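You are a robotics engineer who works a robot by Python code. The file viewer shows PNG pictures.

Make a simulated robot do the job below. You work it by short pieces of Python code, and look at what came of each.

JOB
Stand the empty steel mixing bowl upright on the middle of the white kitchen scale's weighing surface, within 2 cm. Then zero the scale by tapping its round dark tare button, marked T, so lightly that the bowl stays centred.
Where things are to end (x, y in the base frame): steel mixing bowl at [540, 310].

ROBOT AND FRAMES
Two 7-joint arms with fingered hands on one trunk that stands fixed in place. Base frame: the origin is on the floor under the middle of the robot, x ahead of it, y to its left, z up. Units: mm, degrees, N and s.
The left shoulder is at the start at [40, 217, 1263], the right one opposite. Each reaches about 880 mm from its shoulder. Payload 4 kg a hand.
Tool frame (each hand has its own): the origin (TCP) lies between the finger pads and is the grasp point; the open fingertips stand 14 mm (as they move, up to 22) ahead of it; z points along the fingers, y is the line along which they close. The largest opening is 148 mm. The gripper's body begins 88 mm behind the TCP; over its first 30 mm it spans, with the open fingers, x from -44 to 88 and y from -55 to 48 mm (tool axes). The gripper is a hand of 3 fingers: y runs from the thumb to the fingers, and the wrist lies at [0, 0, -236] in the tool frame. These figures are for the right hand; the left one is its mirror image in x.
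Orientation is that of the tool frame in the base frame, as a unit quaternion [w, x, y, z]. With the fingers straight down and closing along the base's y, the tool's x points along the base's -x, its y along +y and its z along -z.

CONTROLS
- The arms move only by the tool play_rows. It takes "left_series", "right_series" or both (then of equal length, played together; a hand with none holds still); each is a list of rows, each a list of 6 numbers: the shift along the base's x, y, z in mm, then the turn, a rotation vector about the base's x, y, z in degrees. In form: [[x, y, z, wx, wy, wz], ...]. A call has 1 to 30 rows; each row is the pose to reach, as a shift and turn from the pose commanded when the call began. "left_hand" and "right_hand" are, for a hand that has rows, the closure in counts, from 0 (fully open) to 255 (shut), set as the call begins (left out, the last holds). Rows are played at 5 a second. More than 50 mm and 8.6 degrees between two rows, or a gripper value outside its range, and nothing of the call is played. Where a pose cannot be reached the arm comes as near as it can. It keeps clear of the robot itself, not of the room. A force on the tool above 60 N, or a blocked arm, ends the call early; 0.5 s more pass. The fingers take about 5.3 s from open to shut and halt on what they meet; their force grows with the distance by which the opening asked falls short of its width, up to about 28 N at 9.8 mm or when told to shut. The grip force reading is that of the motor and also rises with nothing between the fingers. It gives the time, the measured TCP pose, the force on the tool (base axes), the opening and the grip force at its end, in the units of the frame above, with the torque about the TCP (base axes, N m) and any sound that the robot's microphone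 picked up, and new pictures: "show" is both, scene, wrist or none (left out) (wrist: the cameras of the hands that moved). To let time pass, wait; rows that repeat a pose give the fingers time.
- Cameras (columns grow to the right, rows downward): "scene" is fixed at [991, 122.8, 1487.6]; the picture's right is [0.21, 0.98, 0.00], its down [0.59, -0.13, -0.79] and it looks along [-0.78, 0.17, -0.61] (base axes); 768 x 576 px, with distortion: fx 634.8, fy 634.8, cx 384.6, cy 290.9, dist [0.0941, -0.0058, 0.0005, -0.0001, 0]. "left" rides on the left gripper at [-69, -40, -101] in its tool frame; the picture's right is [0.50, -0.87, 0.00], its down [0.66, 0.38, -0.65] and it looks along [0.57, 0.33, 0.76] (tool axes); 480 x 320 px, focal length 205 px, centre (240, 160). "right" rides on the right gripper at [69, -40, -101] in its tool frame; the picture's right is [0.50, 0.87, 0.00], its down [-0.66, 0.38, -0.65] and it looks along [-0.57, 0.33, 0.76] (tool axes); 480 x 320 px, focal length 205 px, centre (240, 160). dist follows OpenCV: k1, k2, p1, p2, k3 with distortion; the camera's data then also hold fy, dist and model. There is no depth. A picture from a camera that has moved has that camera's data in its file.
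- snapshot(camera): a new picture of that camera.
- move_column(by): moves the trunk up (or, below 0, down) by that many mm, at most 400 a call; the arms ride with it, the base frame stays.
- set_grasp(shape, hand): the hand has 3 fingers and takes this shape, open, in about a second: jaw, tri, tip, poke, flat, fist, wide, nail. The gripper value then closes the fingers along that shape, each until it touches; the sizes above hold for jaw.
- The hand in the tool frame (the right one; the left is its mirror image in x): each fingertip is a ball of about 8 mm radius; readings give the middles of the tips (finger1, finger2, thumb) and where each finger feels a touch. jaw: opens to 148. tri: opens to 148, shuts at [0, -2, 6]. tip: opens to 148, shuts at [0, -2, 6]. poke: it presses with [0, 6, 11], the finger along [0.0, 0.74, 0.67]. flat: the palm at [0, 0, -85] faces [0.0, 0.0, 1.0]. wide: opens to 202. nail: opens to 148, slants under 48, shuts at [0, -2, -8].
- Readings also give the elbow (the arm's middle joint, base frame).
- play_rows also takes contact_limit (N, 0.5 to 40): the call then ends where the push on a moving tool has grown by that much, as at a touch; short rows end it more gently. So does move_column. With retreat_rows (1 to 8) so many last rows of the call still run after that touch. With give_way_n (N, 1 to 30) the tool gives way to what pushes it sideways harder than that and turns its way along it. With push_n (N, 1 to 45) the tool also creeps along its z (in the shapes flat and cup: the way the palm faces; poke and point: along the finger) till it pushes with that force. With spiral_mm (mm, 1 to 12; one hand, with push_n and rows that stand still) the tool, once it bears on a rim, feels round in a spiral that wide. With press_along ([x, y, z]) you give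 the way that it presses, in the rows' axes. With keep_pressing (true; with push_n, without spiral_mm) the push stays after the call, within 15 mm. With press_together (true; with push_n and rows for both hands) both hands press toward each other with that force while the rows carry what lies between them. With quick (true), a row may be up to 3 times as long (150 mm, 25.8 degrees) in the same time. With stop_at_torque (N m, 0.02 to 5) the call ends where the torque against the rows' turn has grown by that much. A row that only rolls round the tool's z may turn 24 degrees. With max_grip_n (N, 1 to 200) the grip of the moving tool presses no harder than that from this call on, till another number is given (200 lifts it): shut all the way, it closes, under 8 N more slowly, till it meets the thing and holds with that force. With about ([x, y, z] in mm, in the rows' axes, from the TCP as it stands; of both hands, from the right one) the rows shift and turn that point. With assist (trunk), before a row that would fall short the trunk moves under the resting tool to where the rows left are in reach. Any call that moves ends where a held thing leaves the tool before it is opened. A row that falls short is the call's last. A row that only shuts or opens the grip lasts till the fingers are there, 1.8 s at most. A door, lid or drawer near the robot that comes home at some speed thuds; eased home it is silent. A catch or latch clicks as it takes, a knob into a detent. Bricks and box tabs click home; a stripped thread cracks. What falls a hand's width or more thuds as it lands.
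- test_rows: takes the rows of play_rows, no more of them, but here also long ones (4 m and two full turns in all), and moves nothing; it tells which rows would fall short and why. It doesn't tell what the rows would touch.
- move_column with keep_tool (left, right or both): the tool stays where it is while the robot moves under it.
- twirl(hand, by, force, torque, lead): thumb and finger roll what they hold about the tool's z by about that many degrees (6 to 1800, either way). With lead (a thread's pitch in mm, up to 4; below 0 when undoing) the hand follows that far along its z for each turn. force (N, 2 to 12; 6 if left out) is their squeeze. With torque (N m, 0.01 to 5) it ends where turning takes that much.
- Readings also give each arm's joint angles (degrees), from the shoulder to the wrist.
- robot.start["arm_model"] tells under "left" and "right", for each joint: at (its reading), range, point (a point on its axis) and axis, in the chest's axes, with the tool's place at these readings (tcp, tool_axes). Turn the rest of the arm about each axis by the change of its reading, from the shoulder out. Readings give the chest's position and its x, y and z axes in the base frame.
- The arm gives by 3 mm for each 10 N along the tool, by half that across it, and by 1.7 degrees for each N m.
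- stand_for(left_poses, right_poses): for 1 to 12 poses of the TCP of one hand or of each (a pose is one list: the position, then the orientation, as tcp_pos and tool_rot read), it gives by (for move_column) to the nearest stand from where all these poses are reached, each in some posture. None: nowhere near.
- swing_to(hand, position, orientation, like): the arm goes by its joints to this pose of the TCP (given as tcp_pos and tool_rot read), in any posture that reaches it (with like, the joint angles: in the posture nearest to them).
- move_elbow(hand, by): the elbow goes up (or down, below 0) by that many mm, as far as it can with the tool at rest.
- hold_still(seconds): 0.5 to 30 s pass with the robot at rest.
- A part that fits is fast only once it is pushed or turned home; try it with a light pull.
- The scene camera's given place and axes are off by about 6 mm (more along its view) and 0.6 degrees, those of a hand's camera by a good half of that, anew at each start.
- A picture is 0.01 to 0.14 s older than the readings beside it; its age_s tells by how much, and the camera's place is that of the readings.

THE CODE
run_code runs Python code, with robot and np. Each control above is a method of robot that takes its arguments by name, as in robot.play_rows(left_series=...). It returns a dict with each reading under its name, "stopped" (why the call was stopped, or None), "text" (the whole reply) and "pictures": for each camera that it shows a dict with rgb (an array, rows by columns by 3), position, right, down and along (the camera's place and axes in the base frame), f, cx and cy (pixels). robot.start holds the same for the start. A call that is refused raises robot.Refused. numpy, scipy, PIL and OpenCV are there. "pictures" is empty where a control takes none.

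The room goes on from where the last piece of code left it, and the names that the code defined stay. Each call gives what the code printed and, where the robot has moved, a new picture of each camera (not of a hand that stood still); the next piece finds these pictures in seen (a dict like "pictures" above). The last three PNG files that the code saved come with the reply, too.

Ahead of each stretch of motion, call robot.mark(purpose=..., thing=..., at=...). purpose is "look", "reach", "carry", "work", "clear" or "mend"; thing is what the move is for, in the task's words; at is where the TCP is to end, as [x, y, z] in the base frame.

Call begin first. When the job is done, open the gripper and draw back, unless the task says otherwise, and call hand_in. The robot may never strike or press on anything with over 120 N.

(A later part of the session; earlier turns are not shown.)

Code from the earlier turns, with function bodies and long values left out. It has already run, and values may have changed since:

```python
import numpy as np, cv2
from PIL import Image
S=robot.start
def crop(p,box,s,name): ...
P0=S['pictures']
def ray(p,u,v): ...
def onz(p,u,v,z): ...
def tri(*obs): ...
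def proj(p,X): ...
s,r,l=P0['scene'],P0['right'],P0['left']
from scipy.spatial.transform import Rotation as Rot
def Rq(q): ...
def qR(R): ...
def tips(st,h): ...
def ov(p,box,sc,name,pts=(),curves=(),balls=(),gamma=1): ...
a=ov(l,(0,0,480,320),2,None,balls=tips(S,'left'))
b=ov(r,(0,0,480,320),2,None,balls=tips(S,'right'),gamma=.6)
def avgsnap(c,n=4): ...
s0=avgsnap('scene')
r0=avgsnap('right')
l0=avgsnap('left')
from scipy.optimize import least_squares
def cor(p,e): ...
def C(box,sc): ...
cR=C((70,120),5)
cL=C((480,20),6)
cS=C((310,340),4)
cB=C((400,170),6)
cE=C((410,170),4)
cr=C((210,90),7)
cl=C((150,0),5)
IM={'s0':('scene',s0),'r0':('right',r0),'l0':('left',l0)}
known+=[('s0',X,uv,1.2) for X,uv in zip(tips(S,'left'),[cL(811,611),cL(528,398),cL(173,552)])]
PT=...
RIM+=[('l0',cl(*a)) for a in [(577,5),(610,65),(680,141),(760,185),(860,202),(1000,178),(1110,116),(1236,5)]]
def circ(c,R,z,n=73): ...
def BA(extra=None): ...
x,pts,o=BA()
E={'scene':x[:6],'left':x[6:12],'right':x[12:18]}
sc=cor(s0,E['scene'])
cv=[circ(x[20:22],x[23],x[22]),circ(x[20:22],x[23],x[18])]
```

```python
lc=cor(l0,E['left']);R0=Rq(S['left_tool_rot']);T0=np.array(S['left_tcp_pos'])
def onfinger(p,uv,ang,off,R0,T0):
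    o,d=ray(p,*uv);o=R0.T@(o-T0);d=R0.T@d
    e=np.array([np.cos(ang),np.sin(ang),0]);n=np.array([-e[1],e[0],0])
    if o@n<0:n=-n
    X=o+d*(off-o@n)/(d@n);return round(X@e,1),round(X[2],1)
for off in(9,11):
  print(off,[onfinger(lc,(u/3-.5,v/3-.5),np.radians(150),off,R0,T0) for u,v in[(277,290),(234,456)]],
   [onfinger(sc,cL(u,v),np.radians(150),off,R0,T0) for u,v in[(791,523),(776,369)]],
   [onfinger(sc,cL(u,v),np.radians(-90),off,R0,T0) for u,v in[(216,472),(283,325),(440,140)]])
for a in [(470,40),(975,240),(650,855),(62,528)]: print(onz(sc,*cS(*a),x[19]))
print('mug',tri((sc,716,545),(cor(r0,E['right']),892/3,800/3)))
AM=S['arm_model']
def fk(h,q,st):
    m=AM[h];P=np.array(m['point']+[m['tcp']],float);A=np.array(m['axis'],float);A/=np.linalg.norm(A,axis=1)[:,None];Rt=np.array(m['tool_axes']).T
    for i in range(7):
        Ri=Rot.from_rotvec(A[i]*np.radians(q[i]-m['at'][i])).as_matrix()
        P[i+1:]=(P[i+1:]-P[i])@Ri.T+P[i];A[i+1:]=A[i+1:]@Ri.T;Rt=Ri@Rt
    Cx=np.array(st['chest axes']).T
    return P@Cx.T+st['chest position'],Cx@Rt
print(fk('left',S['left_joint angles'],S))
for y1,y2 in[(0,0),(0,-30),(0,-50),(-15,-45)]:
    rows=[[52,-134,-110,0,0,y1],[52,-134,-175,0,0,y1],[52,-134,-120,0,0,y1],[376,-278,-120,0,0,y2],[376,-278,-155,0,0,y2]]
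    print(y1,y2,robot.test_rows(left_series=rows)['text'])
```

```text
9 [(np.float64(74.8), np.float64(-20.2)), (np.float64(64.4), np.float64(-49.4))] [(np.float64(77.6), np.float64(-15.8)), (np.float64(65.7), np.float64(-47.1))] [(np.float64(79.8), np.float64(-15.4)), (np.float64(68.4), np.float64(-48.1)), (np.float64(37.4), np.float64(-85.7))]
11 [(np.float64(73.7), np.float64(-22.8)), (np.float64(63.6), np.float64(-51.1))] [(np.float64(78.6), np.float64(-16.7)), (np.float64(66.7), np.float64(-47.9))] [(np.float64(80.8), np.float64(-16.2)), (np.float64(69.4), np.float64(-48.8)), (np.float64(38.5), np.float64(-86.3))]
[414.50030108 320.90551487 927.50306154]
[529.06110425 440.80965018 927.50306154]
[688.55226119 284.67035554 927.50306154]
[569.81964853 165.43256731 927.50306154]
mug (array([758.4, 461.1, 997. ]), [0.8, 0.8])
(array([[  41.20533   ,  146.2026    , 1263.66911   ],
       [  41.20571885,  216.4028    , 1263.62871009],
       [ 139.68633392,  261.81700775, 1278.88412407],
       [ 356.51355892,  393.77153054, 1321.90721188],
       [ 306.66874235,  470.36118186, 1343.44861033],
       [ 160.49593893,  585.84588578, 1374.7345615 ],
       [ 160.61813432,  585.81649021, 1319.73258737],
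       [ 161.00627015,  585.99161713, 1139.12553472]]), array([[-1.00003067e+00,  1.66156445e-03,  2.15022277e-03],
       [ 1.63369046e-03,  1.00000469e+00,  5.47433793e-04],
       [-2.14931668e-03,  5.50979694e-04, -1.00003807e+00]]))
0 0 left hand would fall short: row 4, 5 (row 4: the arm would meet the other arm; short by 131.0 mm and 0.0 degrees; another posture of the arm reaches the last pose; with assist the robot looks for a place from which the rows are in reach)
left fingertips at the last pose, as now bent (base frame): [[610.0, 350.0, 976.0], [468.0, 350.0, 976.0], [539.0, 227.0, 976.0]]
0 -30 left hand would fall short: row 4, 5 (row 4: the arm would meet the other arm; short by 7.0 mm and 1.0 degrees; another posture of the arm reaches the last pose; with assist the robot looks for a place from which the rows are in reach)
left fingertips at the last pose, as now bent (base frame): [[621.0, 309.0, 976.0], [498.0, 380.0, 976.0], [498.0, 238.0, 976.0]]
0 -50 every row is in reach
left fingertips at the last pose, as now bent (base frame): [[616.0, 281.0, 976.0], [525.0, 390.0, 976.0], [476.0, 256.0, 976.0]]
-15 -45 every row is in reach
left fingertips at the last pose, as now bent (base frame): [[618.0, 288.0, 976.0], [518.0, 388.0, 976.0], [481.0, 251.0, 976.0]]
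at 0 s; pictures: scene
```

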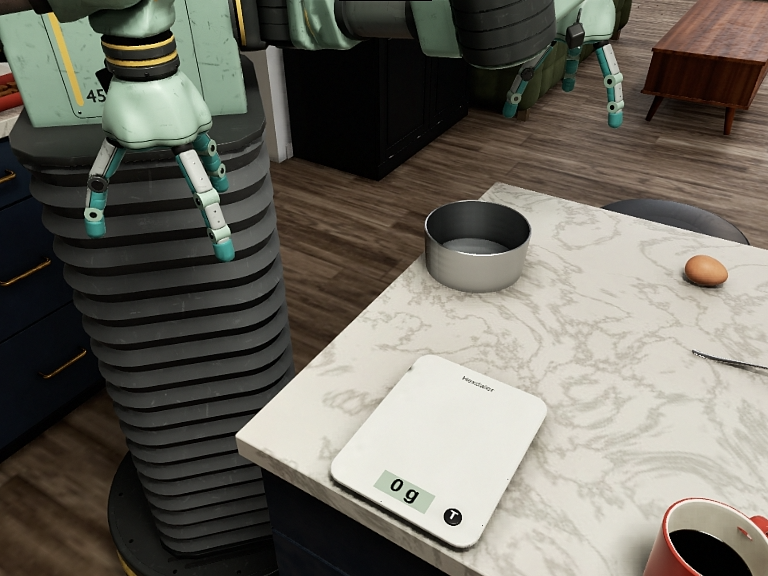

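```python
RD=np.diag([-1.,1,-1])
def Rz(a): return Rot.from_euler('z',a,degrees=True).as_matrix()
def rowsof(poses,p0,R0):
    return [list(map(float,np.r_[np.array(p)-p0,np.degrees(Rot.from_matrix(R@R0.T).as_rotvec())])) for p,R in poses]
def seg(a,b,n):
    rv=Rot.from_matrix(b[1]@a[1].T).as_rotvec()
    return [(np.array(a[0])+(np.array(b[0])-a[0])*t,Rot.from_rotvec(rv*t).as_matrix()@a[1]) for t in np.arange(1,n+1)/n]
def chain(W,ns):
    out=[]
    for a,b,n in zip(W,W[1:],ns):out+=seg(a,b,n)
    return out
for y1,y2,y3 in[(0,0,0),(0,-45,0),(0,-60,0),(-30,-60,0),(-45,-45,0),(-60,-60,0),(-30,-30,0),(30,30,30),(30,0,0),(60,60,60),(0,-80,-10)]:
    W=[(T0,R0),([216,454,1020],Rz(y1)@RD),([216,454,962],Rz(y1)@RD),([216,454,1020],Rz(y1)@RD),([540,310,1020],Rz(y2)@RD),([540,310,980],Rz(y2)@RD),([540,310,1050],Rz(y2)@RD),([649,278,1030],Rz(y3)@RD),([649,278,938],Rz(y3)@RD)]
    print(y1,y2,y3,robot.test_rows(left_series=rowsof(chain(W,[6,2,2,10,1,2,4,3]),T0,R0))['text'].split('\n')[0])
```

```text
0 0 0 left hand would fall short: row 17, 18, 19, 20, 21, 22, 23, 24, 25, 26, 27, 28, 29, 30 (row 17: the arm would meet the other arm; short by 20.0 mm and 0.0 degrees; another posture of the arm reaches the last pose; with assist the robot looks for a place from which the rows are in reach)
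0 -45 0 left hand would fall short: row 25, 26, 27, 28, 29, 30 (row 25: the arm would meet the other arm; short by 32.0 mm and 13.0 degrees; another posture of the arm reaches the last pose; with assist the robot looks for a place from which the rows are in reach)
0 -60 0 left hand would fall short: row 25, 26, 27, 28, 29, 30 (row 25: the arm would meet the other arm; short by 21.0 mm and 11.0 degrees; another posture of the arm reaches the last pose; with assist the robot looks for a place from which the rows are in reach)
-30 -60 0 left hand would fall short: row 25, 26, 27, 28, 29, 30 (row 25: the arm would meet the other arm; short by 17.0 mm and 9.0 degrees; another posture of the arm reaches the last pose; with assist the robot looks for a place from which the rows are in reach)
-45 -45 0 left hand would fall short: row 24, 25, 26, 27, 28, 29, 30 (row 24: the arm would meet the other arm; short by 4.0 mm and 2.0 degrees; another posture of the arm reaches the last pose; with assist the robot looks for a place from which the rows are in reach)
-60 -60 0 left hand would fall short: row 25, 26, 27, 28, 29, 30 (row 25: the arm would meet the other arm; short by 19.0 mm and 10.0 degrees; another posture of the arm reaches the last pose; with assist the robot looks for a place from which the rows are in reach)
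-30 -30 0 left hand would fall short: row 20, 21, 22, 24, 25, 26, 27, 28, 29, 30 (row 20: the arm would meet the other arm; short by 6.0 mm and 0.0 degrees; another posture of the arm reaches the last pose; with assist the robot looks for a place from which the rows are in reach)
30 30 30 left hand would fall short: row 15, 16, 17, 18, 19, 20, 21, 22, 23, 24, 25, 26, 27, 28, 29, 30 (row 15: the arm would meet the other arm; short by 23.0 mm and 0.0 degrees; another posture of the arm reaches the last pose; with assist the robot looks for a place from which the rows are in reach)
30 0 0 left hand would fall short: row 15, 16, 17, 18, 19, 20, 21, 22, 23, 24, 25, 26, 27, 28, 29, 30 (row 15: the arm would meet the other arm; short by 4.0 mm and 0.0 degrees; another posture of the arm reaches the last pose; with assist the robot looks for a place from which the rows are in reach)
60 60 60 left hand would fall short: row 15, 16, 17, 18, 19, 20, 21, 22, 23, 24, 25, 26, 27, 28, 29, 30 (row 15: the arm would meet the other arm; short by 23.0 mm and 0.0 degrees; another posture of the arm reaches the last pose; with assist the robot looks for a place from which the rows are in reach)
0 -80 -10 left hand would fall short: row 26, 27, 28, 29, 30 (row 26: the arm would meet the other arm; short by 24.0 mm and 15.0 degrees; another posture of the arm reaches the last pose; with assist the robot looks for a place from which the rows are in reach)
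at 0 s; pictures: scene
```

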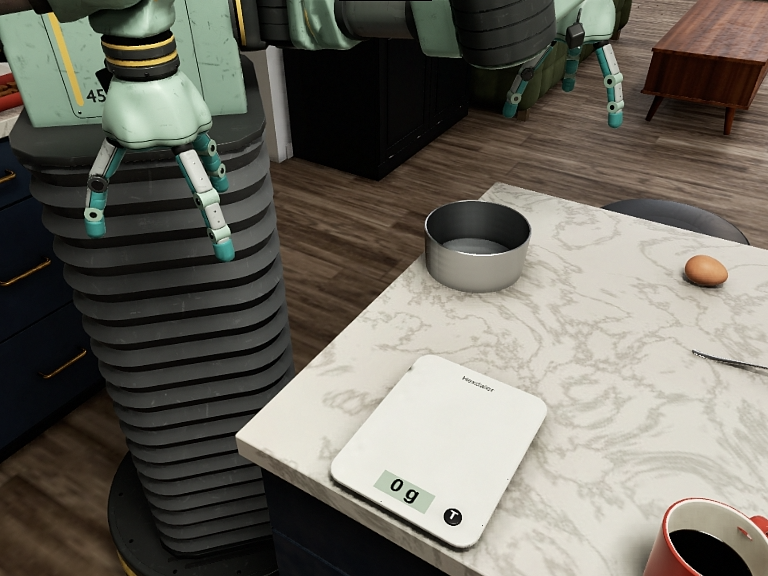

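```python
print(onz(sc,5,135,908),onz(sc,0,470,0),onz(sc,100,395,0))
for dr in([0,-100,0],[0,-150,0],[0,-200,0],[0,-260,0]):
  for y1,y2,y3 in[(0,0,0),(0,0,30),(0,-30,0),(0,0,60)]:
    W=[(T0,R0),([216,454,1020],Rz(y1)@RD),([216,454,962],Rz(y1)@RD),([216,454,1020],Rz(y1)@RD),([540,310,1020],Rz(y2)@RD),([540,310,980],Rz(y2)@RD),([540,310,1050],Rz(y2)@RD),([649,278,1030],Rz(y3)@RD),([649,278,938],Rz(y3)@RD)]
    rr=[list(np.r_[np.array(dr)*min(1,(i+1)/6),0,0,0]) for i in range(30)]
    t=robot.test_rows(left_series=rowsof(chain(W,[6,2,2,10,1,2,4,3]),T0,R0),right_series=rr)
    print(dr,y1,y2,y3,[a for a in t['text'].split('\n') if 'fingertips' not in a])
print(t.keys())
```

```text
[-438.85102832 -347.77484483  908.        ] [-3.49501950e+02 -6.33310834e+02 -2.27373675e-13] [-577.18637048 -411.9976041     0.        ]
[0, -100, 0] 0 0 0 ['left hand would fall short: row 27, 28, 29, 30 (row 27: joint 6, 7 at its end (1 is at the shoulder); short by 14.0 mm and 0.0 degrees; another posture of the arm reaches the last pose; with assist the robot looks for a place from which the rows are in reach)']
[0, -100, 0] 0 0 30 ['left hand would fall short: row 26, 27, 28, 29, 30 (row 26: joint 6, 7 at its end (1 is at the shoulder); short by 25.0 mm and 6.0 degrees; another posture of the arm reaches the last pose; with assist the robot looks for a place from which the rows are in reach)']
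[0, -100, 0] 0 -30 0 ['left hand would fall short: row 27, 28, 29, 30 (row 27: joint 6, 7 at its end (1 is at the shoulder); short by 11.0 mm and 3.0 degrees; another posture of the arm reaches the last pose; with assist the robot looks for a place from which the rows are in reach)']
[0, -100, 0] 0 0 60 ['left hand would fall short: row 25, 26, 27, 28, 29, 30 (row 25: joint 6, 7 at its end (1 is at the shoulder); short by 16.0 mm and 8.0 degrees; another posture of the arm reaches the last pose; with assist the robot looks for a place from which the rows are in reach)']
[0, -150, 0] 0 0 0 ['left hand would fall short: row 27, 28, 29, 30 (row 27: joint 6, 7 at its end (1 is at the shoulder); short by 14.0 mm and 0.0 degrees; another posture of the arm reaches the last pose; with assist the robot looks for a place from which the rows are in reach)']
[0, -150, 0] 0 0 30 ['left hand would fall short: row 26, 27, 28, 29, 30 (row 26: joint 6, 7 at its end (1 is at the shoulder); short by 25.0 mm and 6.0 degrees; another posture of the arm reaches the last pose; with assist the robot looks for a place from which the rows are in reach)']
[0, -150, 0] 0 -30 0 ['left hand would fall short: row 27, 28, 29, 30 (row 27: joint 6, 7 at its end (1 is at the shoulder); short by 11.0 mm and 3.0 degrees; another posture of the arm reaches the last pose; with assist the robot looks for a place from which the rows are in reach)']
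[0, -150, 0] 0 0 60 ['left hand would fall short: row 25, 26, 27, 28, 29, 30 (row 25: joint 6, 7 at its end (1 is at the shoulder); short by 16.0 mm and 8.0 degrees; another posture of the arm reaches the last pose; with assist the robot looks for a place from which the rows are in reach)']
[0, -200, 0] 0 0 0 ['left hand would fall short: row 27, 28, 29, 30 (row 27: joint 6, 7 at its end (1 is at the shoulder); short by 14.0 mm and 0.0 degrees; another posture of the arm reaches the last pose; with assist the robot looks for a place from which the rows are in reach)']
[0, -200, 0] 0 0 30 ['left hand would fall short: row 26, 27, 28, 29, 30 (row 26: joint 6, 7 at its end (1 is at the shoulder); short by 25.0 mm and 6.0 degrees; another posture of the arm reaches the last pose; with assist the robot looks for a place from which the rows are in reach)']
[0, -200, 0] 0 -30 0 ['left hand would fall short: row 27, 28, 29, 30 (row 27: joint 6, 7 at its end (1 is at the shoulder); short by 11.0 mm and 3.0 degrees; another posture of the arm reaches the last pose; with assist the robot looks for a place from which the rows are in reach)']
[0, -200, 0] 0 0 60 ['left hand would fall short: row 25, 26, 27, 28, 29, 30 (row 25: joint 6, 7 at its end (1 is at the shoulder); short by 16.0 mm and 8.0 degrees; another posture of the arm reaches the last pose; with assist the robot looks for a place from which the rows are in reach)']
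[0, -260, 0] 0 0 0 ['left hand would fall short: row 27, 28, 29, 30 (row 27: joint 6, 7 at its end (1 is at the shoulder); short by 14.0 mm and 0.0 degrees; another posture of the arm reaches the last pose; with assist the robot looks for a place from which the rows are in reach)']
[0, -260, 0] 0 0 30 ['left hand would fall short: row 26, 27, 28, 29, 30 (row 26: joint 6, 7 at its end (1 is at the shoulder); short by 25.0 mm and 6.0 degrees; another posture of the arm reaches the last pose; with assist the robot looks for a place from which the rows are in reach)']
[0, -260, 0] 0 -30 0 ['left hand would fall short: row 27, 28, 29, 30 (row 27: joint 6, 7 at its end (1 is at the shoulder); short by 11.0 mm and 3.0 degrees; another posture of the arm reaches the last pose; with assist the robot looks for a place from which the rows are in reach)']
[0, -260, 0] 0 0 60 ['left hand would fall short: row 25, 26, 27, 28, 29, 30 (row 25: joint 6, 7 at its end (1 is at the shoulder); short by 16.0 mm and 8.0 degrees; another posture of the arm reaches the last pose; with assist the robot looks for a place from which the rows are in reach)']
dict_keys(['stopped', 'text', 'left hand would fall short', 'left fingertips at the last pose, as now bent (base frame)', 'right fingertips at the last pose, as now bent (base frame)', 'pictures'])
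at 0 s; pictures: scene
```

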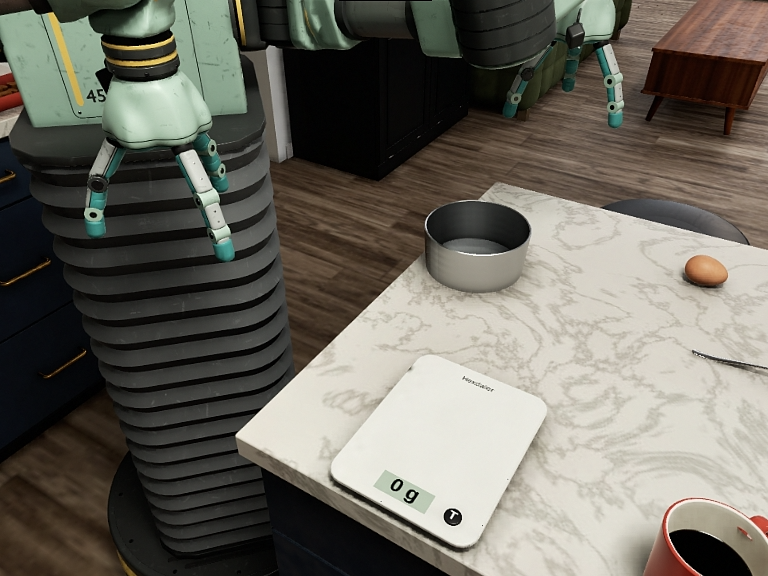

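```python
def ik(h,p,R,q0,st):
    rg=np.array(AM[h]['range'])
    def f(q):
        P,Rt=fk(h,q,st)
        return np.r_[P[-1]-p,3*np.degrees(Rot.from_matrix(Rt@R.T).as_rotvec()),.02*(q-q0)]
    o=least_squares(f,np.clip(q0,rg[:,0]+.01,rg[:,1]-.01),bounds=(rg[:,0],rg[:,1]));return o.x,np.linalg.norm(o.fun[:6])
for y1,y2,y3 in[(0,0,0),(0,-45,-45)]:
    W=[(T0,R0),([216,454,1020],Rz(y1)@RD),([216,454,962],Rz(y1)@RD),([216,454,1020],Rz(y1)@RD),([540,310,1020],Rz(y2)@RD),([540,310,980],Rz(y2)@RD),([540,310,1050],Rz(y2)@RD),([649,278,1030],Rz(y3)@RD),([649,278,938],Rz(y3)@RD)]
    q=np.array(S['left_joint angles'])
    for i,(p,R) in enumerate(chain(W,[6,2,2,10,1,2,4,3])):
        q,e=ik('left',p,R,q,S)
        if i in(5,7,14,19,20,22,26,29):print(i,p.round(),q.round(),round(e,1),fk('left',q,S)[0][3].round())
for dr in([0,0,0],[0,-110,0]):
  for y1,y2,y3 in[(0,-20,-20),(0,-30,-30),(-15,-45,-45),(-15,-60,-60),(-30,-90,-90),(-40,-130,-180),(-60,-150,-210),(-80,-180,-240),(-90,-200,-286)]:
    W=[(T0,R0),([216,454,1020],Rz(y1)@RD),([216,454,962],Rz(y1)@RD),([216,454,1020],Rz(y1)@RD),([540,310,1020],Rz(y2)@RD),([540,310,980],Rz(y2)@RD),([540,310,1040],Rz(y2)@RD),([649,278,1030],Rz(y3)@RD),([649,278,938],Rz(y3)@RD)]
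    rr=[list(np.r_[np.array(dr)*min(1,(i+1)/6),0,0,0]) for i in range(30)]
    t=robot.test_rows(left_series=rowsof(chain(W,[6,2,2,10,1,2,4,3]),T0,R0),right_series=rr)
    print(dr,y1,y2,y3,[a for a in t['text'].split('\n') if 'fingertips' not in a])
```

```text
5 [ 216.  454. 1020.] [ 80.   1.  84. 139.  47. 127.  86.] 0.0 [ 400.  251. 1201.]
7 [216. 454. 962.] [ 70.  -1.  90. 137.  57. 131.  88.] 0.0 [ 384.  239. 1137.]
14 [ 378.  382. 1020.] [ 73. -20.  71. 121.  44. 140. 119.] 0.0 [ 381.  116. 1170.]
19 [ 540.  310. 1020.] [ 68. -21.  55.  88.  49. 153. 150.] 0.0 [ 374.  111. 1151.]
20 [540. 310. 980.] [ 62. -19.  51.  87.  56. 153. 153.] 0.0 [ 361.  121. 1113.]
22 [ 540.  310. 1050.] [ 74. -21.  58.  88.  44. 152. 148.] 0.0 [ 381.  106. 1180.]
26 [ 649.  278. 1030.] [ 69.  -5.  27.  56.  75. 164. 172.] 13.1 [ 391.  198. 1158.]
29 [649. 278. 938.] [ 58.  -3.  21.  63.  87. 164. 172.] 45.0 [ 364.  211. 1091.]
5 [ 216.  454. 1020.] [ 80.   1.  84. 139.  47. 127.  86.] 0.0 [ 400.  251. 1201.]
7 [216. 454. 962.] [ 70.  -1.  90. 137.  57. 131.  88.] 0.0 [ 384.  239. 1137.]
14 [ 378.  382. 1020.] [ 76. -21.  75. 121.  48. 132. 101.] 0.0 [ 384.  111. 1188.]
19 [ 540.  310. 1020.] [ 70. -21.  57.  88.  51. 149. 107.] 0.0 [ 374.  107. 1157.]
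20 [540. 310. 980.] [ 63. -20.  53.  87.  58. 149. 111.] 0.0 [ 363.  115. 1121.]
22 [ 540.  310. 1050.] [ 75. -22.  60.  88.  46. 148. 106.] 0.0 [ 381.  103. 1186.]
26 [ 649.  278. 1030.] [ 75.  -9.  43.  49.  77. 142. 143.] 0.0 [ 398.  181. 1189.]
29 [649. 278. 938.] [ 68.  -8.  44.  45.  92. 125. 158.] 0.0 [ 386.  187. 1145.]
[0, 0, 0] 0 -20 -20 ['left hand would fall short: row 19, 20, 21, 22, 23, 24, 25, 26, 27, 28, 29, 30 (row 19: the arm would meet the other arm; short by 35.0 mm and 2.0 degrees; another posture of the arm reaches the last pose; with assist the robot looks for a place from which the rows are in reach)']
[0, 0, 0] 0 -30 -30 ['left hand would fall short: row 20, 21, 22, 24, 25, 26, 27, 28, 29, 30 (row 20: the arm would meet the other arm; short by 7.0 mm and 1.0 degrees; another posture of the arm reaches the last pose; with assist the robot looks for a place from which the rows are in reach)']
[0, 0, 0] -15 -45 -45 ['left hand would fall short: row 26, 27, 28, 29, 30 (row 26: the arm would meet the other arm; short by 5.0 mm and 0.0 degrees; another posture of the arm reaches the last pose; with assist the robot looks for a place from which the rows are in reach)']
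[0, 0, 0] -15 -60 -60 ['every row is in reach']
[0, 0, 0] -30 -90 -90 ['every row is in reach']
[0, 0, 0] -40 -130 -180 ['every row is in reach']
[0, 0, 0] -60 -150 -210 ['left hand would fall short: row 25 (row 25: the arm would meet the other arm; short by 18.0 mm and 218.0 degrees; another posture of the arm reaches the last pose; with assist the robot looks for a place from which the rows are in reach)']
[0, 0, 0] -80 -180 -240 ['left hand would fall short: row 20, 21, 22, 23, 24 (row 20: the arm would meet the other arm; short by 21.0 mm and 206.0 degrees; another posture of the arm reaches the last pose; with assist the robot looks for a place from which the rows are in reach)']
[0, 0, 0] -90 -200 -286 ['left hand would fall short: row 19 (row 19: the arm would meet the other arm; short by 19.0 mm and 190.0 degrees; another posture of the arm reaches the last pose; with assist the robot looks for a place from which the rows are in reach)']
[0, -110, 0] 0 -20 -20 ['left hand would fall short: row 29, 30 (row 29: joint 7 at its end (1 is at the shoulder); short by 25.0 mm and 0.0 degrees; another posture of the arm reaches the last pose; with assist the robot looks for a place from which the rows are in reach)']
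[0, -110, 0] 0 -30 -30 ['every row is in reach']
[0, -110, 0] -15 -45 -45 ['every row is in reach']
[0, -110, 0] -15 -60 -60 ['every row is in reach']
[0, -110, 0] -30 -90 -90 ['every row is in reach']
[0, -110, 0] -40 -130 -180 ['every row is in reach']
[0, -110, 0] -60 -150 -210 ['left hand would fall short: row 25, 26, 27, 28, 29, 30 (row 25: joint 6, 7 at its end (1 is at the shoulder); short by 15.0 mm and 158.0 degrees; another posture of the arm reaches the last pose; with assist the robot looks for a place from which the rows are in reach)']
[0, -110, 0] -80 -180 -240 ['left hand would fall short: row 20, 21, 24, 25, 26, 27, 28, 29, 30 (row 20: joint 6, 7 at its end (1 is at the shoulder); short by 16.0 mm and 145.0 degrees; another posture of the arm reaches the last pose; with assist the robot looks for a place from which the rows are in reach)']
[0, -110, 0] -90 -200 -286 ['left hand would fall short: row 19, 20, 21, 22, 23, 24, 25, 26, 27, 28, 29, 30 (row 19: joint 6, 7 at its end (1 is at the shoulder); short by 14.0 mm and 128.0 degrees; another posture of the arm reaches the last pose; with assist the robot looks for a place from which the rows are in reach)']
at 0 s; pictures: scene
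```

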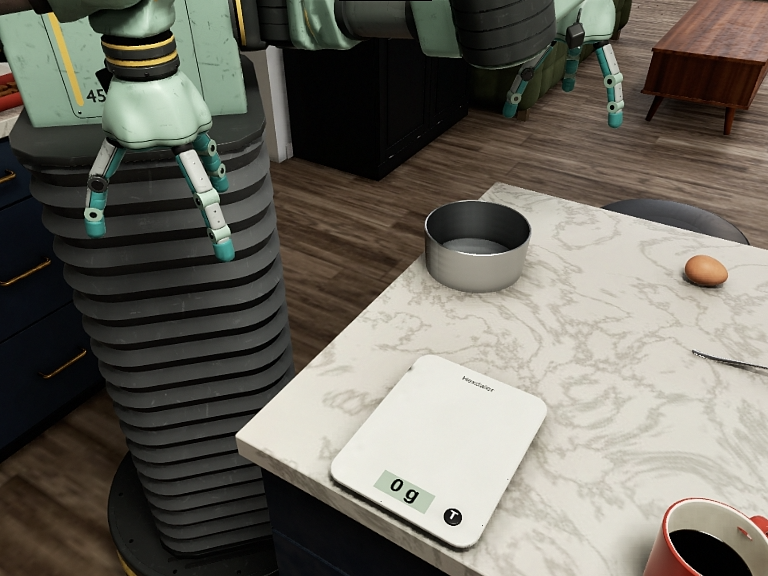

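```python
def fingerpts(ang,J,rad=(11,11,10,8),n=6):
    e=np.array([np.cos(np.radians(ang)),np.sin(np.radians(ang))]);out=[]
    for i in range(len(J)-1):
        for t in np.linspace(0,1,n):
            rz=np.array(J[i])*(1-t)+np.array(J[i+1])*t;out.append([*(e*rz[0]),rz[1],rad[i]*(1-t)+rad[i+1]*t])
    return out
TH=[(35,-88),(33,-38),(17,-9.8),(0,5.6)];FG=[(35,-88),(68,-53),(45,-30),(24,-40)]
def handmodel(TH,FG):
    H=fingerpts(-90,TH)+fingerpts(30,FG)+fingerpts(150,FG)
    H+=[[38*np.cos(a),38*np.sin(a),z,11] for a in np.linspace(0,6.28,12) for z in(-96,-130)]+[[-69,-40,-108,20]]
    return np.array(H)
H=handmodel(TH,FG)
def clear(H,p,R,bc=(539,311),zs=927.5):
    X=p+H[:,:3]@R.T;rr=np.linalg.norm(X[:,:2]-bc,axis=1);h=X[:,2]-zs
    dr=rr-(76+4*np.clip(h/68,0,1));dz=h-68
    d=np.where((dr>0)&(dz>0),np.hypot(dr,dz),np.maximum(dr,dz))-H[:,3]
    m=np.ones(len(H),bool);m[13:18]=False
    return d.min(),(h-H[:,3])[m].min()
TB=np.array([649.3,278.4,928.5])
def pokepose(psi,tdir,tilt,up=0,TB=TB):
    ax=np.array([-np.sin(np.radians(tdir)),np.cos(np.radians(tdir)),0])
    R=Rot.from_rotvec(ax*np.radians(tilt)).as_matrix()@Rz(psi)@RD
    return TB+[0,0,8+up]-R@[0,0,5.6],R
sh=np.array([41,216,1263.])
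for q4 in(2,10,20,30,45):
    q=np.array(S['left_joint angles']);q[3]=q4;P=fk('left',q,S)[0];print(q4,np.linalg.norm(P[5]-P[1]).round())
for psi in range(-30,-331,-15):
    best=[]
    for td in range(-180,180,10):
        for tl in range(0,50,5):
            p,R=pokepose(psi,td,tl);w=p+R@[0,0,-236];d=np.linalg.norm(w-sh)
            c=clear(H,p,R)
            if d<636 and c[1]>9:best.append((round(c[0],1),round(c[1],1),td,tl,round(d)))
    print(psi,[tuple(map(float,b)) for b in sorted(best)[::-1][:2]])
```

```text
2 644.0
10 646.0
20 644.0
30 637.0
45 618.0
-30 [(-2.1, 18.5, 90.0, 20.0, 633.0), (-3.5, 13.4, 100.0, 25.0, 622.0)]
-45 [(12.0, 15.8, 40.0, 5.0, 635.0), (11.7, 15.8, 50.0, 5.0, 633.0)]
-60 [(15.6, 9.4, -90.0, 25.0, 619.0), (15.5, 11.5, -80.0, 20.0, 631.0)]
-75 [(12.3, 9.1, -90.0, 35.0, 626.0), (10.3, 10.1, -90.0, 30.0, 622.0)]
-90 [(4.8, 10.3, -90.0, 30.0, 622.0), (3.0, 14.5, -80.0, 20.0, 631.0)]
-105 [(0.1, 15.9, -80.0, 20.0, 631.0), (-0.5, 12.9, -90.0, 25.0, 619.0)]
-120 [(0.0, 17.2, -80.0, 20.0, 631.0), (-0.9, 12.2, -90.0, 25.0, 619.0)]
-135 [(2.9, 18.2, -80.0, 20.0, 631.0), (1.5, 12.9, -90.0, 25.0, 619.0)]
-150 [(8.3, 18.9, -80.0, 20.0, 631.0), (7.8, 10.3, -90.0, 30.0, 622.0)]
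-165 [(15.8, 9.9, -90.0, 35.0, 626.0), (15.5, 19.3, -80.0, 20.0, 631.0)]
-180 [(14.6, 11.8, -90.0, 40.0, 631.0), (13.5, 15.3, -90.0, 35.0, 626.0)]
-195 [(1.8, 9.9, -90.0, 35.0, 626.0), (-0.2, 9.7, -100.0, 40.0, 605.0)]
-210 [(-15.5, 10.3, -90.0, 30.0, 622.0), (-16.2, 17.9, -80.0, 20.0, 631.0)]
-225 [(-19.5, 16.8, -80.0, 20.0, 631.0), (-19.9, 15.4, -70.0, 10.0, 629.0)]
-240 [(-15.8, 15.5, -80.0, 20.0, 631.0), (-17.3, 12.2, -90.0, 25.0, 619.0)]
-255 [(-12.1, 14.0, -80.0, 20.0, 631.0), (-12.6, 12.9, -90.0, 25.0, 619.0)]
-270 [(-2.1, 13.5, 90.0, 20.0, 633.0), (-3.5, 13.4, 100.0, 25.0, 622.0)]
-285 [(10.8, 12.9, -30.0, 5.0, 635.0), (10.7, 13.5, 40.0, 5.0, 635.0)]
-300 [(10.4, 9.4, -90.0, 25.0, 619.0), (9.8, 9.7, -80.0, 20.0, 631.0)]
-315 [(-8.1, 9.4, -90.0, 20.0, 617.0), (-10.1, 9.1, -120.0, 35.0, 557.0)]
-330 [(-18.5, 11.3, -70.0, 10.0, 629.0), (-19.2, 9.7, -80.0, 15.0, 626.0)]
at 0 s; pictures: none, as the robot has not moved
```

```python
for dr in([0,0,0],[0,-110,0]):
  for y1,y2,pk in[(-15,-60,(-55,-75,15)),(-20,-70,(-55,-75,15)),(-30,-90,(-55,-75,15)),(-30,-90,(-60,-80,20)),(-15,-55,(-50,-60,8)),(-30,-75,(-50,-60,8))]:
    W=[(T0,R0),([216,454,1020],Rz(y1)@RD),([216,454,962],Rz(y1)@RD),([216,454,1020],Rz(y1)@RD),([540,310,1020],Rz(y2)@RD),([540,310,980],Rz(y2)@RD),([540,310,1030],Rz(y2)@RD),pokepose(*pk,up=90),pokepose(*pk,up=-5)]
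    rr=[list(np.r_[np.array(dr)*min(1,(i+1)/6),0,0,0]) for i in range(30)]
    t=robot.test_rows(left_series=rowsof(chain(W,[6,2,2,10,1,2,4,3]),T0,R0),right_series=rr)
    print(dr,y1,y2,pk,np.round(clear(H,*pokepose(*pk))),[a[:150] for a in t['text'].split('\n') if 'fingertips' not in a])
```

```text
[0, 0, 0] -15 -60 (-55, -75, 15) [16. 12.] ['left hand would fall short: row 25, 26, 27, 28, 29, 30 (row 25: the arm would meet the other arm; short by 28.0 mm and 4.0 degrees; another posture of']
[0, 0, 0] -20 -70 (-55, -75, 15) [16. 12.] ['left hand would fall short: row 24, 25, 26, 27, 28, 29, 30 (row 24: the arm would meet the other arm; short by 9.0 mm and 2.0 degrees; another posture']
[0, 0, 0] -30 -90 (-55, -75, 15) [16. 12.] ['left hand would fall short: row 25, 26, 27, 28, 29, 30 (row 25: the arm would meet the other arm; short by 29.0 mm and 10.0 degrees; another posture o']
[0, 0, 0] -30 -90 (-60, -80, 20) [16. 11.] ['left hand would fall short: row 24, 25, 26, 27, 28, 29, 30 (row 24: the arm would meet the other arm; short by 7.0 mm and 2.0 degrees; another posture']
[0, 0, 0] -15 -55 (-50, -60, 8) [15. 14.] ['left hand would fall short: row 26, 27, 28, 29, 30 (row 26: the arm would meet the other arm; short by 14.0 mm and 1.0 degrees; another posture of the']
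[0, 0, 0] -30 -75 (-50, -60, 8) [15. 14.] ['left hand would fall short: row 25, 26, 27, 28, 29, 30 (row 25: the arm would meet the other arm; short by 9.0 mm and 2.0 degrees; another posture of ']
[0, -110, 0] -15 -60 (-55, -75, 15) [16. 12.] ['every row is in reach']
[0, -110, 0] -20 -70 (-55, -75, 15) [16. 12.] ['every row is in reach']
[0, -110, 0] -30 -90 (-55, -75, 15) [16. 12.] ['every row is in reach']
[0, -110, 0] -30 -90 (-60, -80, 20) [16. 11.] ['every row is in reach']
[0, -110, 0] -15 -55 (-50, -60, 8) [15. 14.] ['every row is in reach']
[0, -110, 0] -30 -75 (-50, -60, 8) [15. 14.] ['every row is in reach']
at 0 s; pictures: scene
```

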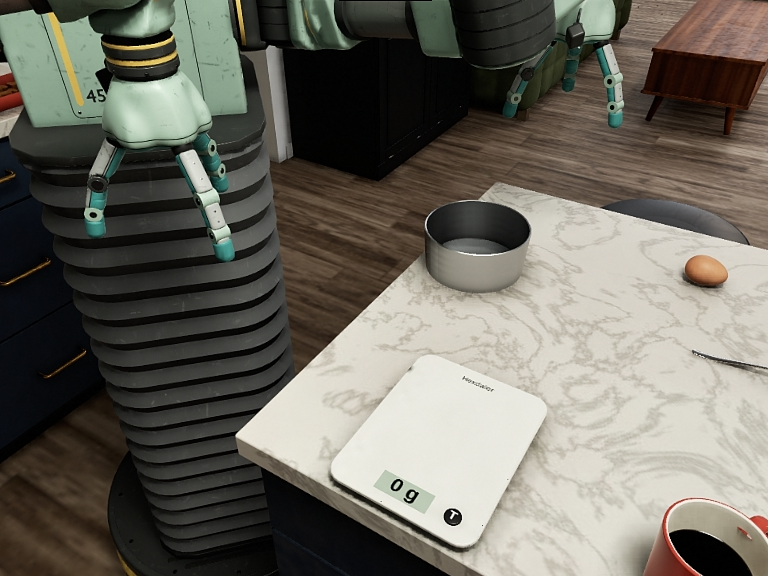

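```python
def ease(n):
    t=np.arange(1,n+1)/n;return t*t*(3-2*t)
def bez(Ps,t):
    Ps=[np.array(p,float) for p in Ps]
    while len(Ps)>1:Ps=[a*(1-t)+b*t for a,b in zip(Ps,Ps[1:])]
    return Ps[0]
def path(Ps,Ra,Rb,n,rot=lambda s:s):
    tt=np.linspace(0,1,300);X=np.array([bez(Ps,t) for t in tt]);L=np.r_[0,np.cumsum(np.linalg.norm(np.diff(X,axis=0),axis=1))];L/=L[-1]
    rv=Rot.from_matrix(Rb@Ra.T).as_rotvec()
    return [(bez(Ps,np.interp(s,L,tt)),Rot.from_rotvec(rv*rot(s)).as_matrix()@Ra) for s in ease(n)]
cmd=(T0.copy(),R0.copy())
def go(poses,**kw):
    global cmd,st
    st=robot.play_rows(left_series=rowsof(poses,*cmd),**kw)
    cmd=(np.array(poses[-1][0],float),poses[-1][1]);print(st['text']);return st
robot.mark(purpose='reach',thing='steel mixing bowl',at=[216,454,963])
a=robot.set_grasp(shape='wide',hand='left');print(a['left_fingertips'],a['left_grip_width'])
rr=[[0,-130*float(s),0,0,0,0] for s in ease(8)]
go(path([T0,[216,454,1075],[216,454,1005]],R0,Rz(-15)@RD,8),right_series=rr,left_hand=0)
```

```text
[[-95.4, 55.0, -12.5], [94.7, 54.7, -11.3], [-0.2, -109.2, -14.2]] 202.0
t: 4.0
left_tcp_pos: [214.6, 452.2, 1007.6]
left_tool_rot: [-0.001, 0.129, 0.992, 0.001]
left_contact_force: [0.3, 0.3, -0.2]
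left_torque: [-0.02, -0.03, 0.0]
left_grip_width: 202.0
left_grasp_force: 0.0
left_shape: wide
left_fingertips: [[-95.9, 54.7, -11.9], [95.5, 55.5, -12.1], [0.0, -109.3, -13.3]]
left_joint angles: [80.3, 0.8, 87.3, 139.6, 51.7, 123.2, 72.7]
left_elbow: [397.0, 251.6, 1204.9]
right_tcp_pos: [377.6, -76.1, 1142.3]
right_tool_rot: [-0.002, -0.001, 1.0, 0.0]
right_contact_force: [0.3, 0.0, 0.3]
right_torque: [0.01, 0.03, -0.01]
right_grip_width: 148.0
right_grasp_force: 0.0
right_shape: jaw
right_fingertips: [[71.3, 40.9, 6.6], [-71.6, 40.9, 6.3], [-0.1, -81.9, 6.6]]
right_joint angles: [101.8, 26.5, -80.7, 120.4, -114.3, 119.7, 145.0]
right_elbow: [373.2, -355.1, 1337.4]
left joints allow a turn about the tool's z of: [270.0, -120.0]
right joints allow a turn about the tool's z of: [50.0, -320.0]
trunk travel left (down, up): [-432.0, 73.0]
chest position: [6.3, 1.8, 1263.4]
chest axes: [[1.0, 0.0, -0.0042], [0.0, 1.0, -0.0005], [0.0042, 0.0005, 1.0]]
at 4 s; pictures: scene, right, left
```

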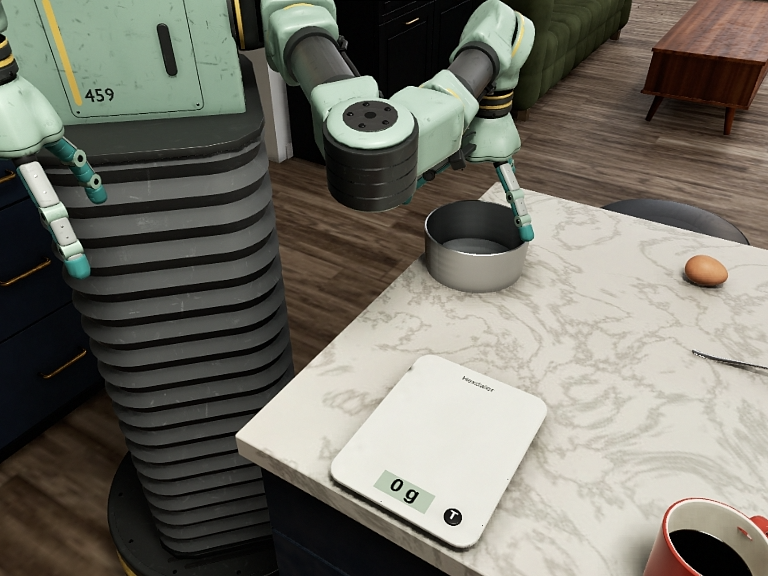

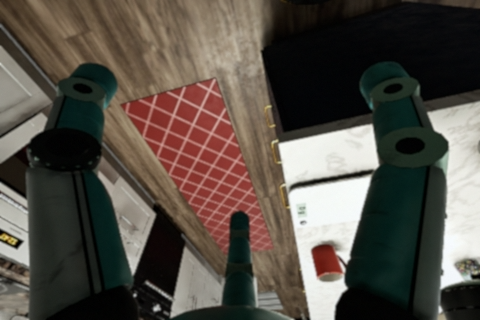

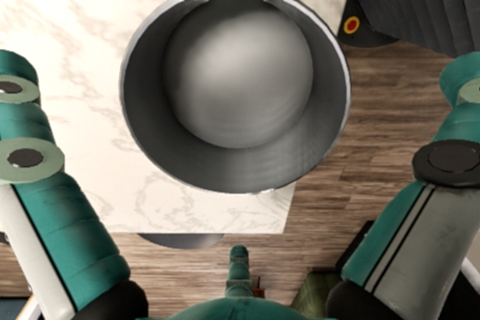

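```python
st1=st;l1=avgsnap('left');s1=avgsnap('scene');r1=avgsnap('right')
print(l1['position'],seen['left']['position'])
ov(cor(l1,E['left']),(90,0,380,250),4,'c1.png',curves=[circ(x[20:22],x[23],x[22])])
ov(cor(s1,E['scene']),(400,140,560,310),6,'c2.png',balls=tips(st,'left'))
ov(cor(s1,E['scene']),(0,130,160,300),5,'c3.png',balls=tips(st,'right'));
```

```text
[ 270.2  396.6 1109. ] [ 270.2  396.6 1109. ]
at 4 s; pictures: c1.png, c2.png, c3.png
```

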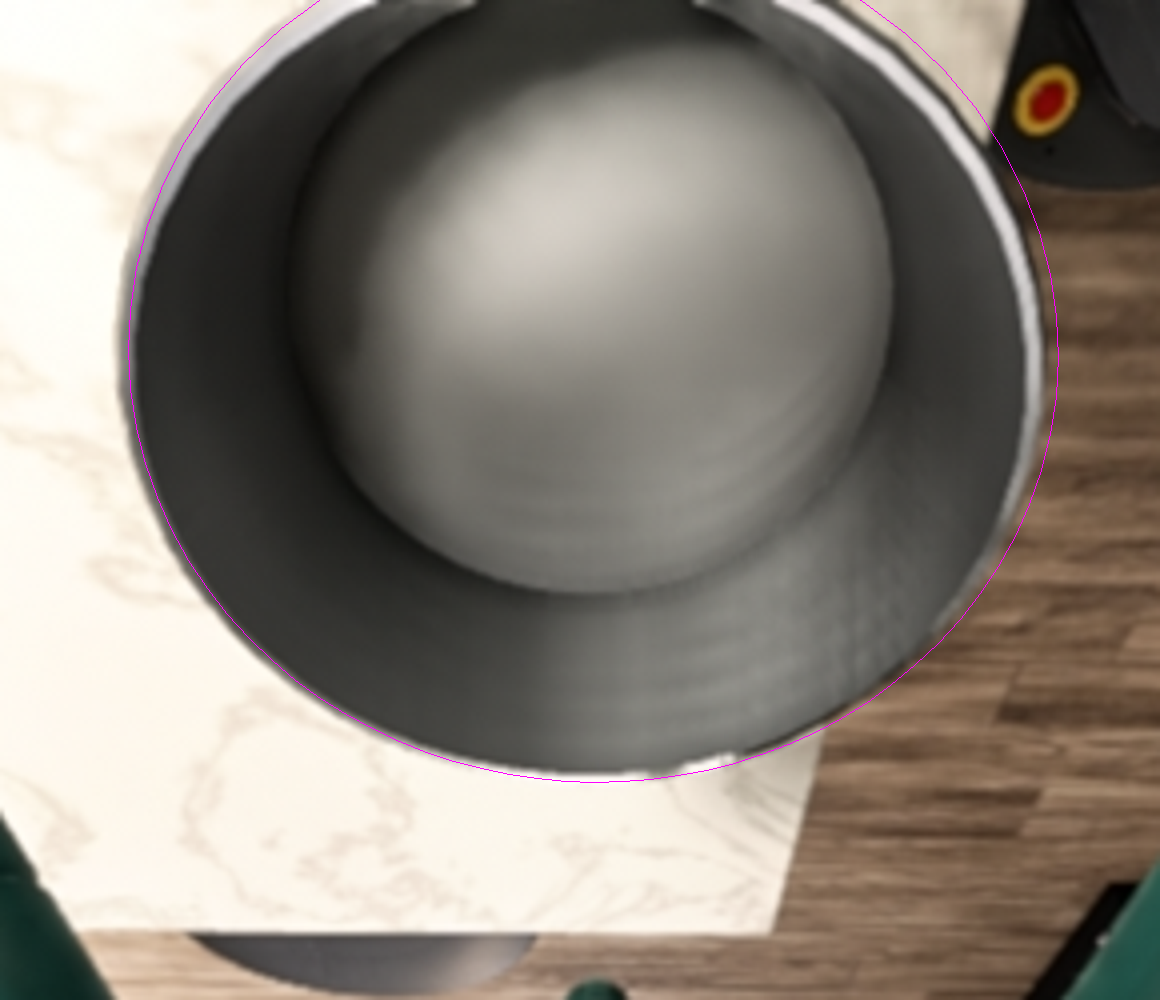

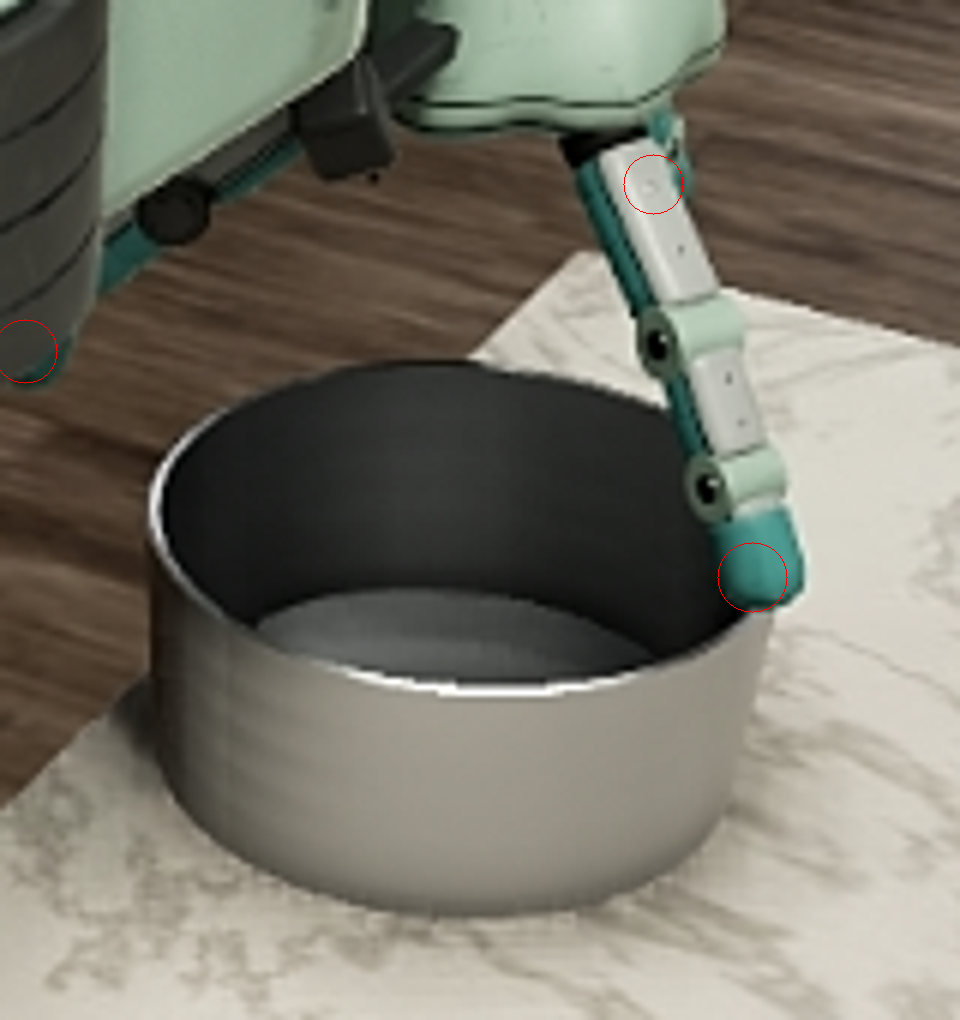

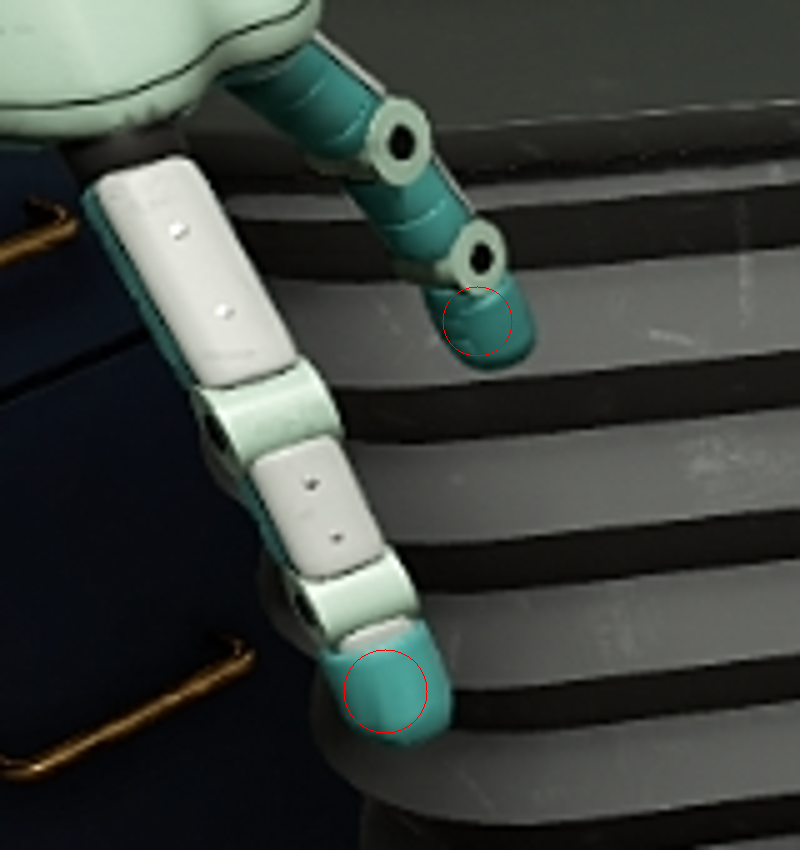

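```python
IM['l1']=('left',l1);c=C((90,0),4)
RIM+=[('l1',c(*a)) for a in[(310,0),(205,100),(140,210),(115,345),(140,500),(235,635),(340,715),(470,765),(600,781),(740,760),(850,705),(945,635),(1015,520),(1046,370),(1020,210),(940,85),(835,0)]]
PT['B'][1].append(('l1',c(774,934)))
known+=[('s0',tips(st,'left')[0],C((400,140),6)(762,573),1.2),('s0',tips(st,'right')[0],C((0,130),5)(490,331),1.2),('s0',tips(st,'right')[1],C((0,130),5)(396,700),1.2)]
x,pts,o=BA();E={'scene':x[:6],'left':x[6:12],'right':x[12:18]}
print(o.fun[-41:].round(1))
```

```text
cost 32.525443851804845 79
cams [[ 9.76  1.53  4.76  0.09  0.4   0.43]
 [ 0.74 -3.1  -0.21 -0.02 -0.06 -0.24]
 [ 1.39  0.09  2.24  0.08  0.03  0.14]]
zc zs bx by zr R [907.8 927.3 218.1 452.7 977.   79.9] [1.7 2.3 1.7 1.1 1.3 0.3]
{'A': [480.6, 73.6], 'B': [-34.3, 586.5], 'sp': [167.0, 689.2], 'lp': [215.6, 616.4], 'bl': [80.5, 604.3], 'T': [649.7, 277.8], 'logo': [485.7, 363.4], 'chip': [442.8, 289.4], 'd1': [581.4, 226.3], 'd2': [623.5, 268.3], 'd3': [640.6, 252.5], 'd4': [597.8, 209.8]}
[-0.2 -0.2 -0.4  0.7  0.8  0.3 -0.8 -0.6  0.1 -0.  -0.4  0.2  0.3  0.8
 -0.1 -0.3 -0.4 -0.1  0.  -0.1 -0.1  0.7  0.3  0.2 -0.2 -0.4  0.   0.3
  1.3  0.4 -0.  -0.8 -0.4  0.1 -0.8  1.   0.1 -0.3 -0.  -0.3 -0.5]
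at 4 s; pictures: none, as the robot has not moved
```

```python
def meas(): return np.array(st['left_tcp_pos']),Rq(st['left_tool_rot'])
def tocmd(p): return cmd[0]+np.array(p)-meas()[0]
robot.mark(purpose='reach',thing='steel mixing bowl',at=[218,453,963])
go(path([cmd[0],tocmd([218.1,452.7,963])],cmd[1],cmd[1],4))
if st['stopped'] is None and np.linalg.norm(meas()[0]-[218.1,452.7,963])<3:
    go([cmd]*3,left_hand=255,max_grip_n=14)
```

```text
t: 5.2
left_tcp_pos: [218.7, 453.7, 963.0]
left_tool_rot: [0.0, 0.129, 0.992, 0.001]
left_contact_force: [-0.3, 0.1, 0.4]
left_torque: [-0.03, 0.02, -0.01]
left_grip_width: 202.0
left_grasp_force: 0.2
left_shape: wide
left_fingertips: [[-95.9, 54.7, -11.9], [95.5, 55.5, -12.1], [0.0, -109.3, -13.3]]
left_joint angles: [72.5, -1.0, 91.9, 137.7, 58.9, 126.7, 74.7]
left_elbow: [388.6, 239.4, 1153.8]
right_tcp_pos: [377.5, -76.0, 1142.4]
right_tool_rot: [-0.002, -0.001, 1.0, 0.0]
right_contact_force: [-0.2, -1.1, 0.3]
right_torque: [0.0, 0.01, 0.03]
right_grip_width: 148.0
right_grasp_force: 0.1
right_shape: jaw
right_fingertips: [[71.3, 40.9, 6.6], [-71.6, 40.9, 6.3], [-0.1, -81.9, 6.6]]
right_joint angles: [101.8, 26.4, -80.7, 120.4, -114.2, 119.8, 145.0]
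right_elbow: [373.2, -355.1, 1337.4]
left joints allow a turn about the tool's z of: [260.0, -120.0]
trunk travel left (down, up): [-432.0, 73.0]
chest position: [6.3, 1.7, 1263.4]
chest axes: [[1.0, 0.0, -0.0042], [0.0, 1.0, -0.0005], [0.0042, 0.0005, 1.0]]
t: 7.6
left_tcp_pos: [218.3, 453.2, 964.6]
left_tool_rot: [0.0, 0.129, 0.992, 0.002]
left_contact_force: [-0.6, 0.8, 1.7]
left_mean force: [-0.04, 0.0, 0.9]
left_torque: [-0.07, -0.12, -0.02]
left_grip_width: 158.8
left_grasp_force: 4.6
left_shape: wide
left_fingertips: [[-76.9, 45.3, 1.4], [72.5, 42.0, 3.2], [0.3, -87.9, 3.0]]
left_touch: [[-70.0, 41.3, -15.1], [66.2, 38.1, -16.9], [1.0, -81.2, -15.9]]
left_joint angles: [72.7, -0.9, 91.9, 137.8, 58.9, 126.7, 74.5]
left_elbow: [389.2, 239.3, 1152.9]
right_tcp_pos: [377.5, -76.2, 1142.4]
right_tool_rot: [-0.002, -0.001, 1.0, 0.0]
right_contact_force: [0.1, 0.1, -0.2]
right_mean force: [0.05, 0.09, -0.27]
right_torque: [0.0, -0.03, 0.0]
right_grip_width: 148.0
right_grasp_force: 0.2
right_shape: jaw
right_fingertips: [[71.3, 40.9, 6.6], [-71.6, 40.9, 6.3], [-0.1, -81.9, 6.6]]
right_joint angles: [101.8, 26.4, -80.7, 120.3, -114.2, 119.7, 145.0]
right_elbow: [373.2, -355.1, 1337.4]
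left joints allow a turn about the tool's z of: [260.0, -120.0]
trunk travel left (down, up): [-432.0, 73.0]
chest position: [6.1, 1.5, 1263.4]
chest axes: [[1.0, 0.0, -0.0041], [0.0, 1.0, -0.0003], [0.0041, 0.0003, 1.0]]
at 8 s; pictures: scene, left
```

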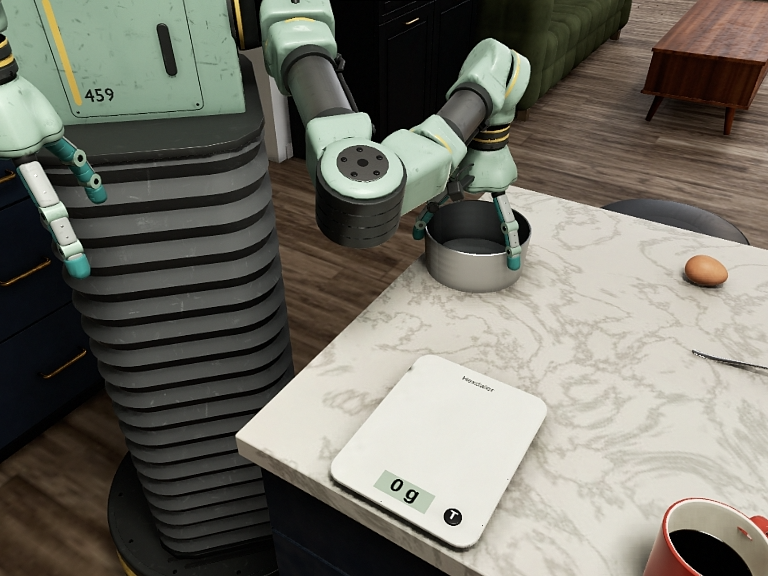

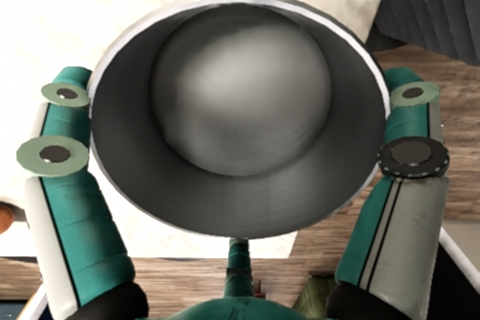

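```python
def brief(st): print({k:v for k,v in st.items() if k in('t','stopped') or (k not in('text','pictures') and not k.startswith(('right','chest','trunk')))})
def go(poses,**kw):
    global cmd,st
    st=robot.play_rows(left_series=rowsof(poses,*cmd),**kw)
    cmd=(np.array(poses[-1][0],float),poses[-1][1]);brief(st);return st
a=robot.snapshot(camera='left');brief(a)
if 'left_grasp_force' not in a:
    st=robot.hold_still(seconds=0.5);brief(st)
print(cmd[0])
```

```text
{'stopped': None, 'taken': ''}
{'stopped': None, 't': 8.1, 'left_tcp_pos': [218.3, 453.1, 964.6], 'left_tool_rot': [0.0, 0.129, 0.992, 0.001], 'left_contact_force': [-0.4, 0.1, 3.1], 'left_mean force': [-0.16, -0.42, 2.91], 'left_torque': [-0.06, -0.1, 0.0], 'left_grip_width': 158.6, 'left_grasp_force': 5.1, 'left_shape': 'wide', 'left_fingertips': [[-76.9, 45.3, 1.4], [72.5, 42.0, 3.2], [0.3, -87.9, 3.0]], 'left_touch': [[-69.0, 40.8, -15.5], [66.2, 37.6, -16.4], [1.0, -81.0, -15.6]], 'left_joint angles': [72.8, -0.9, 92.0, 137.8, 58.8, 126.7, 74.5], 'left_elbow': [389.2, 239.3, 1152.9]}
[219.5 454.5 960.4]
at 8 s; pictures: scene
```

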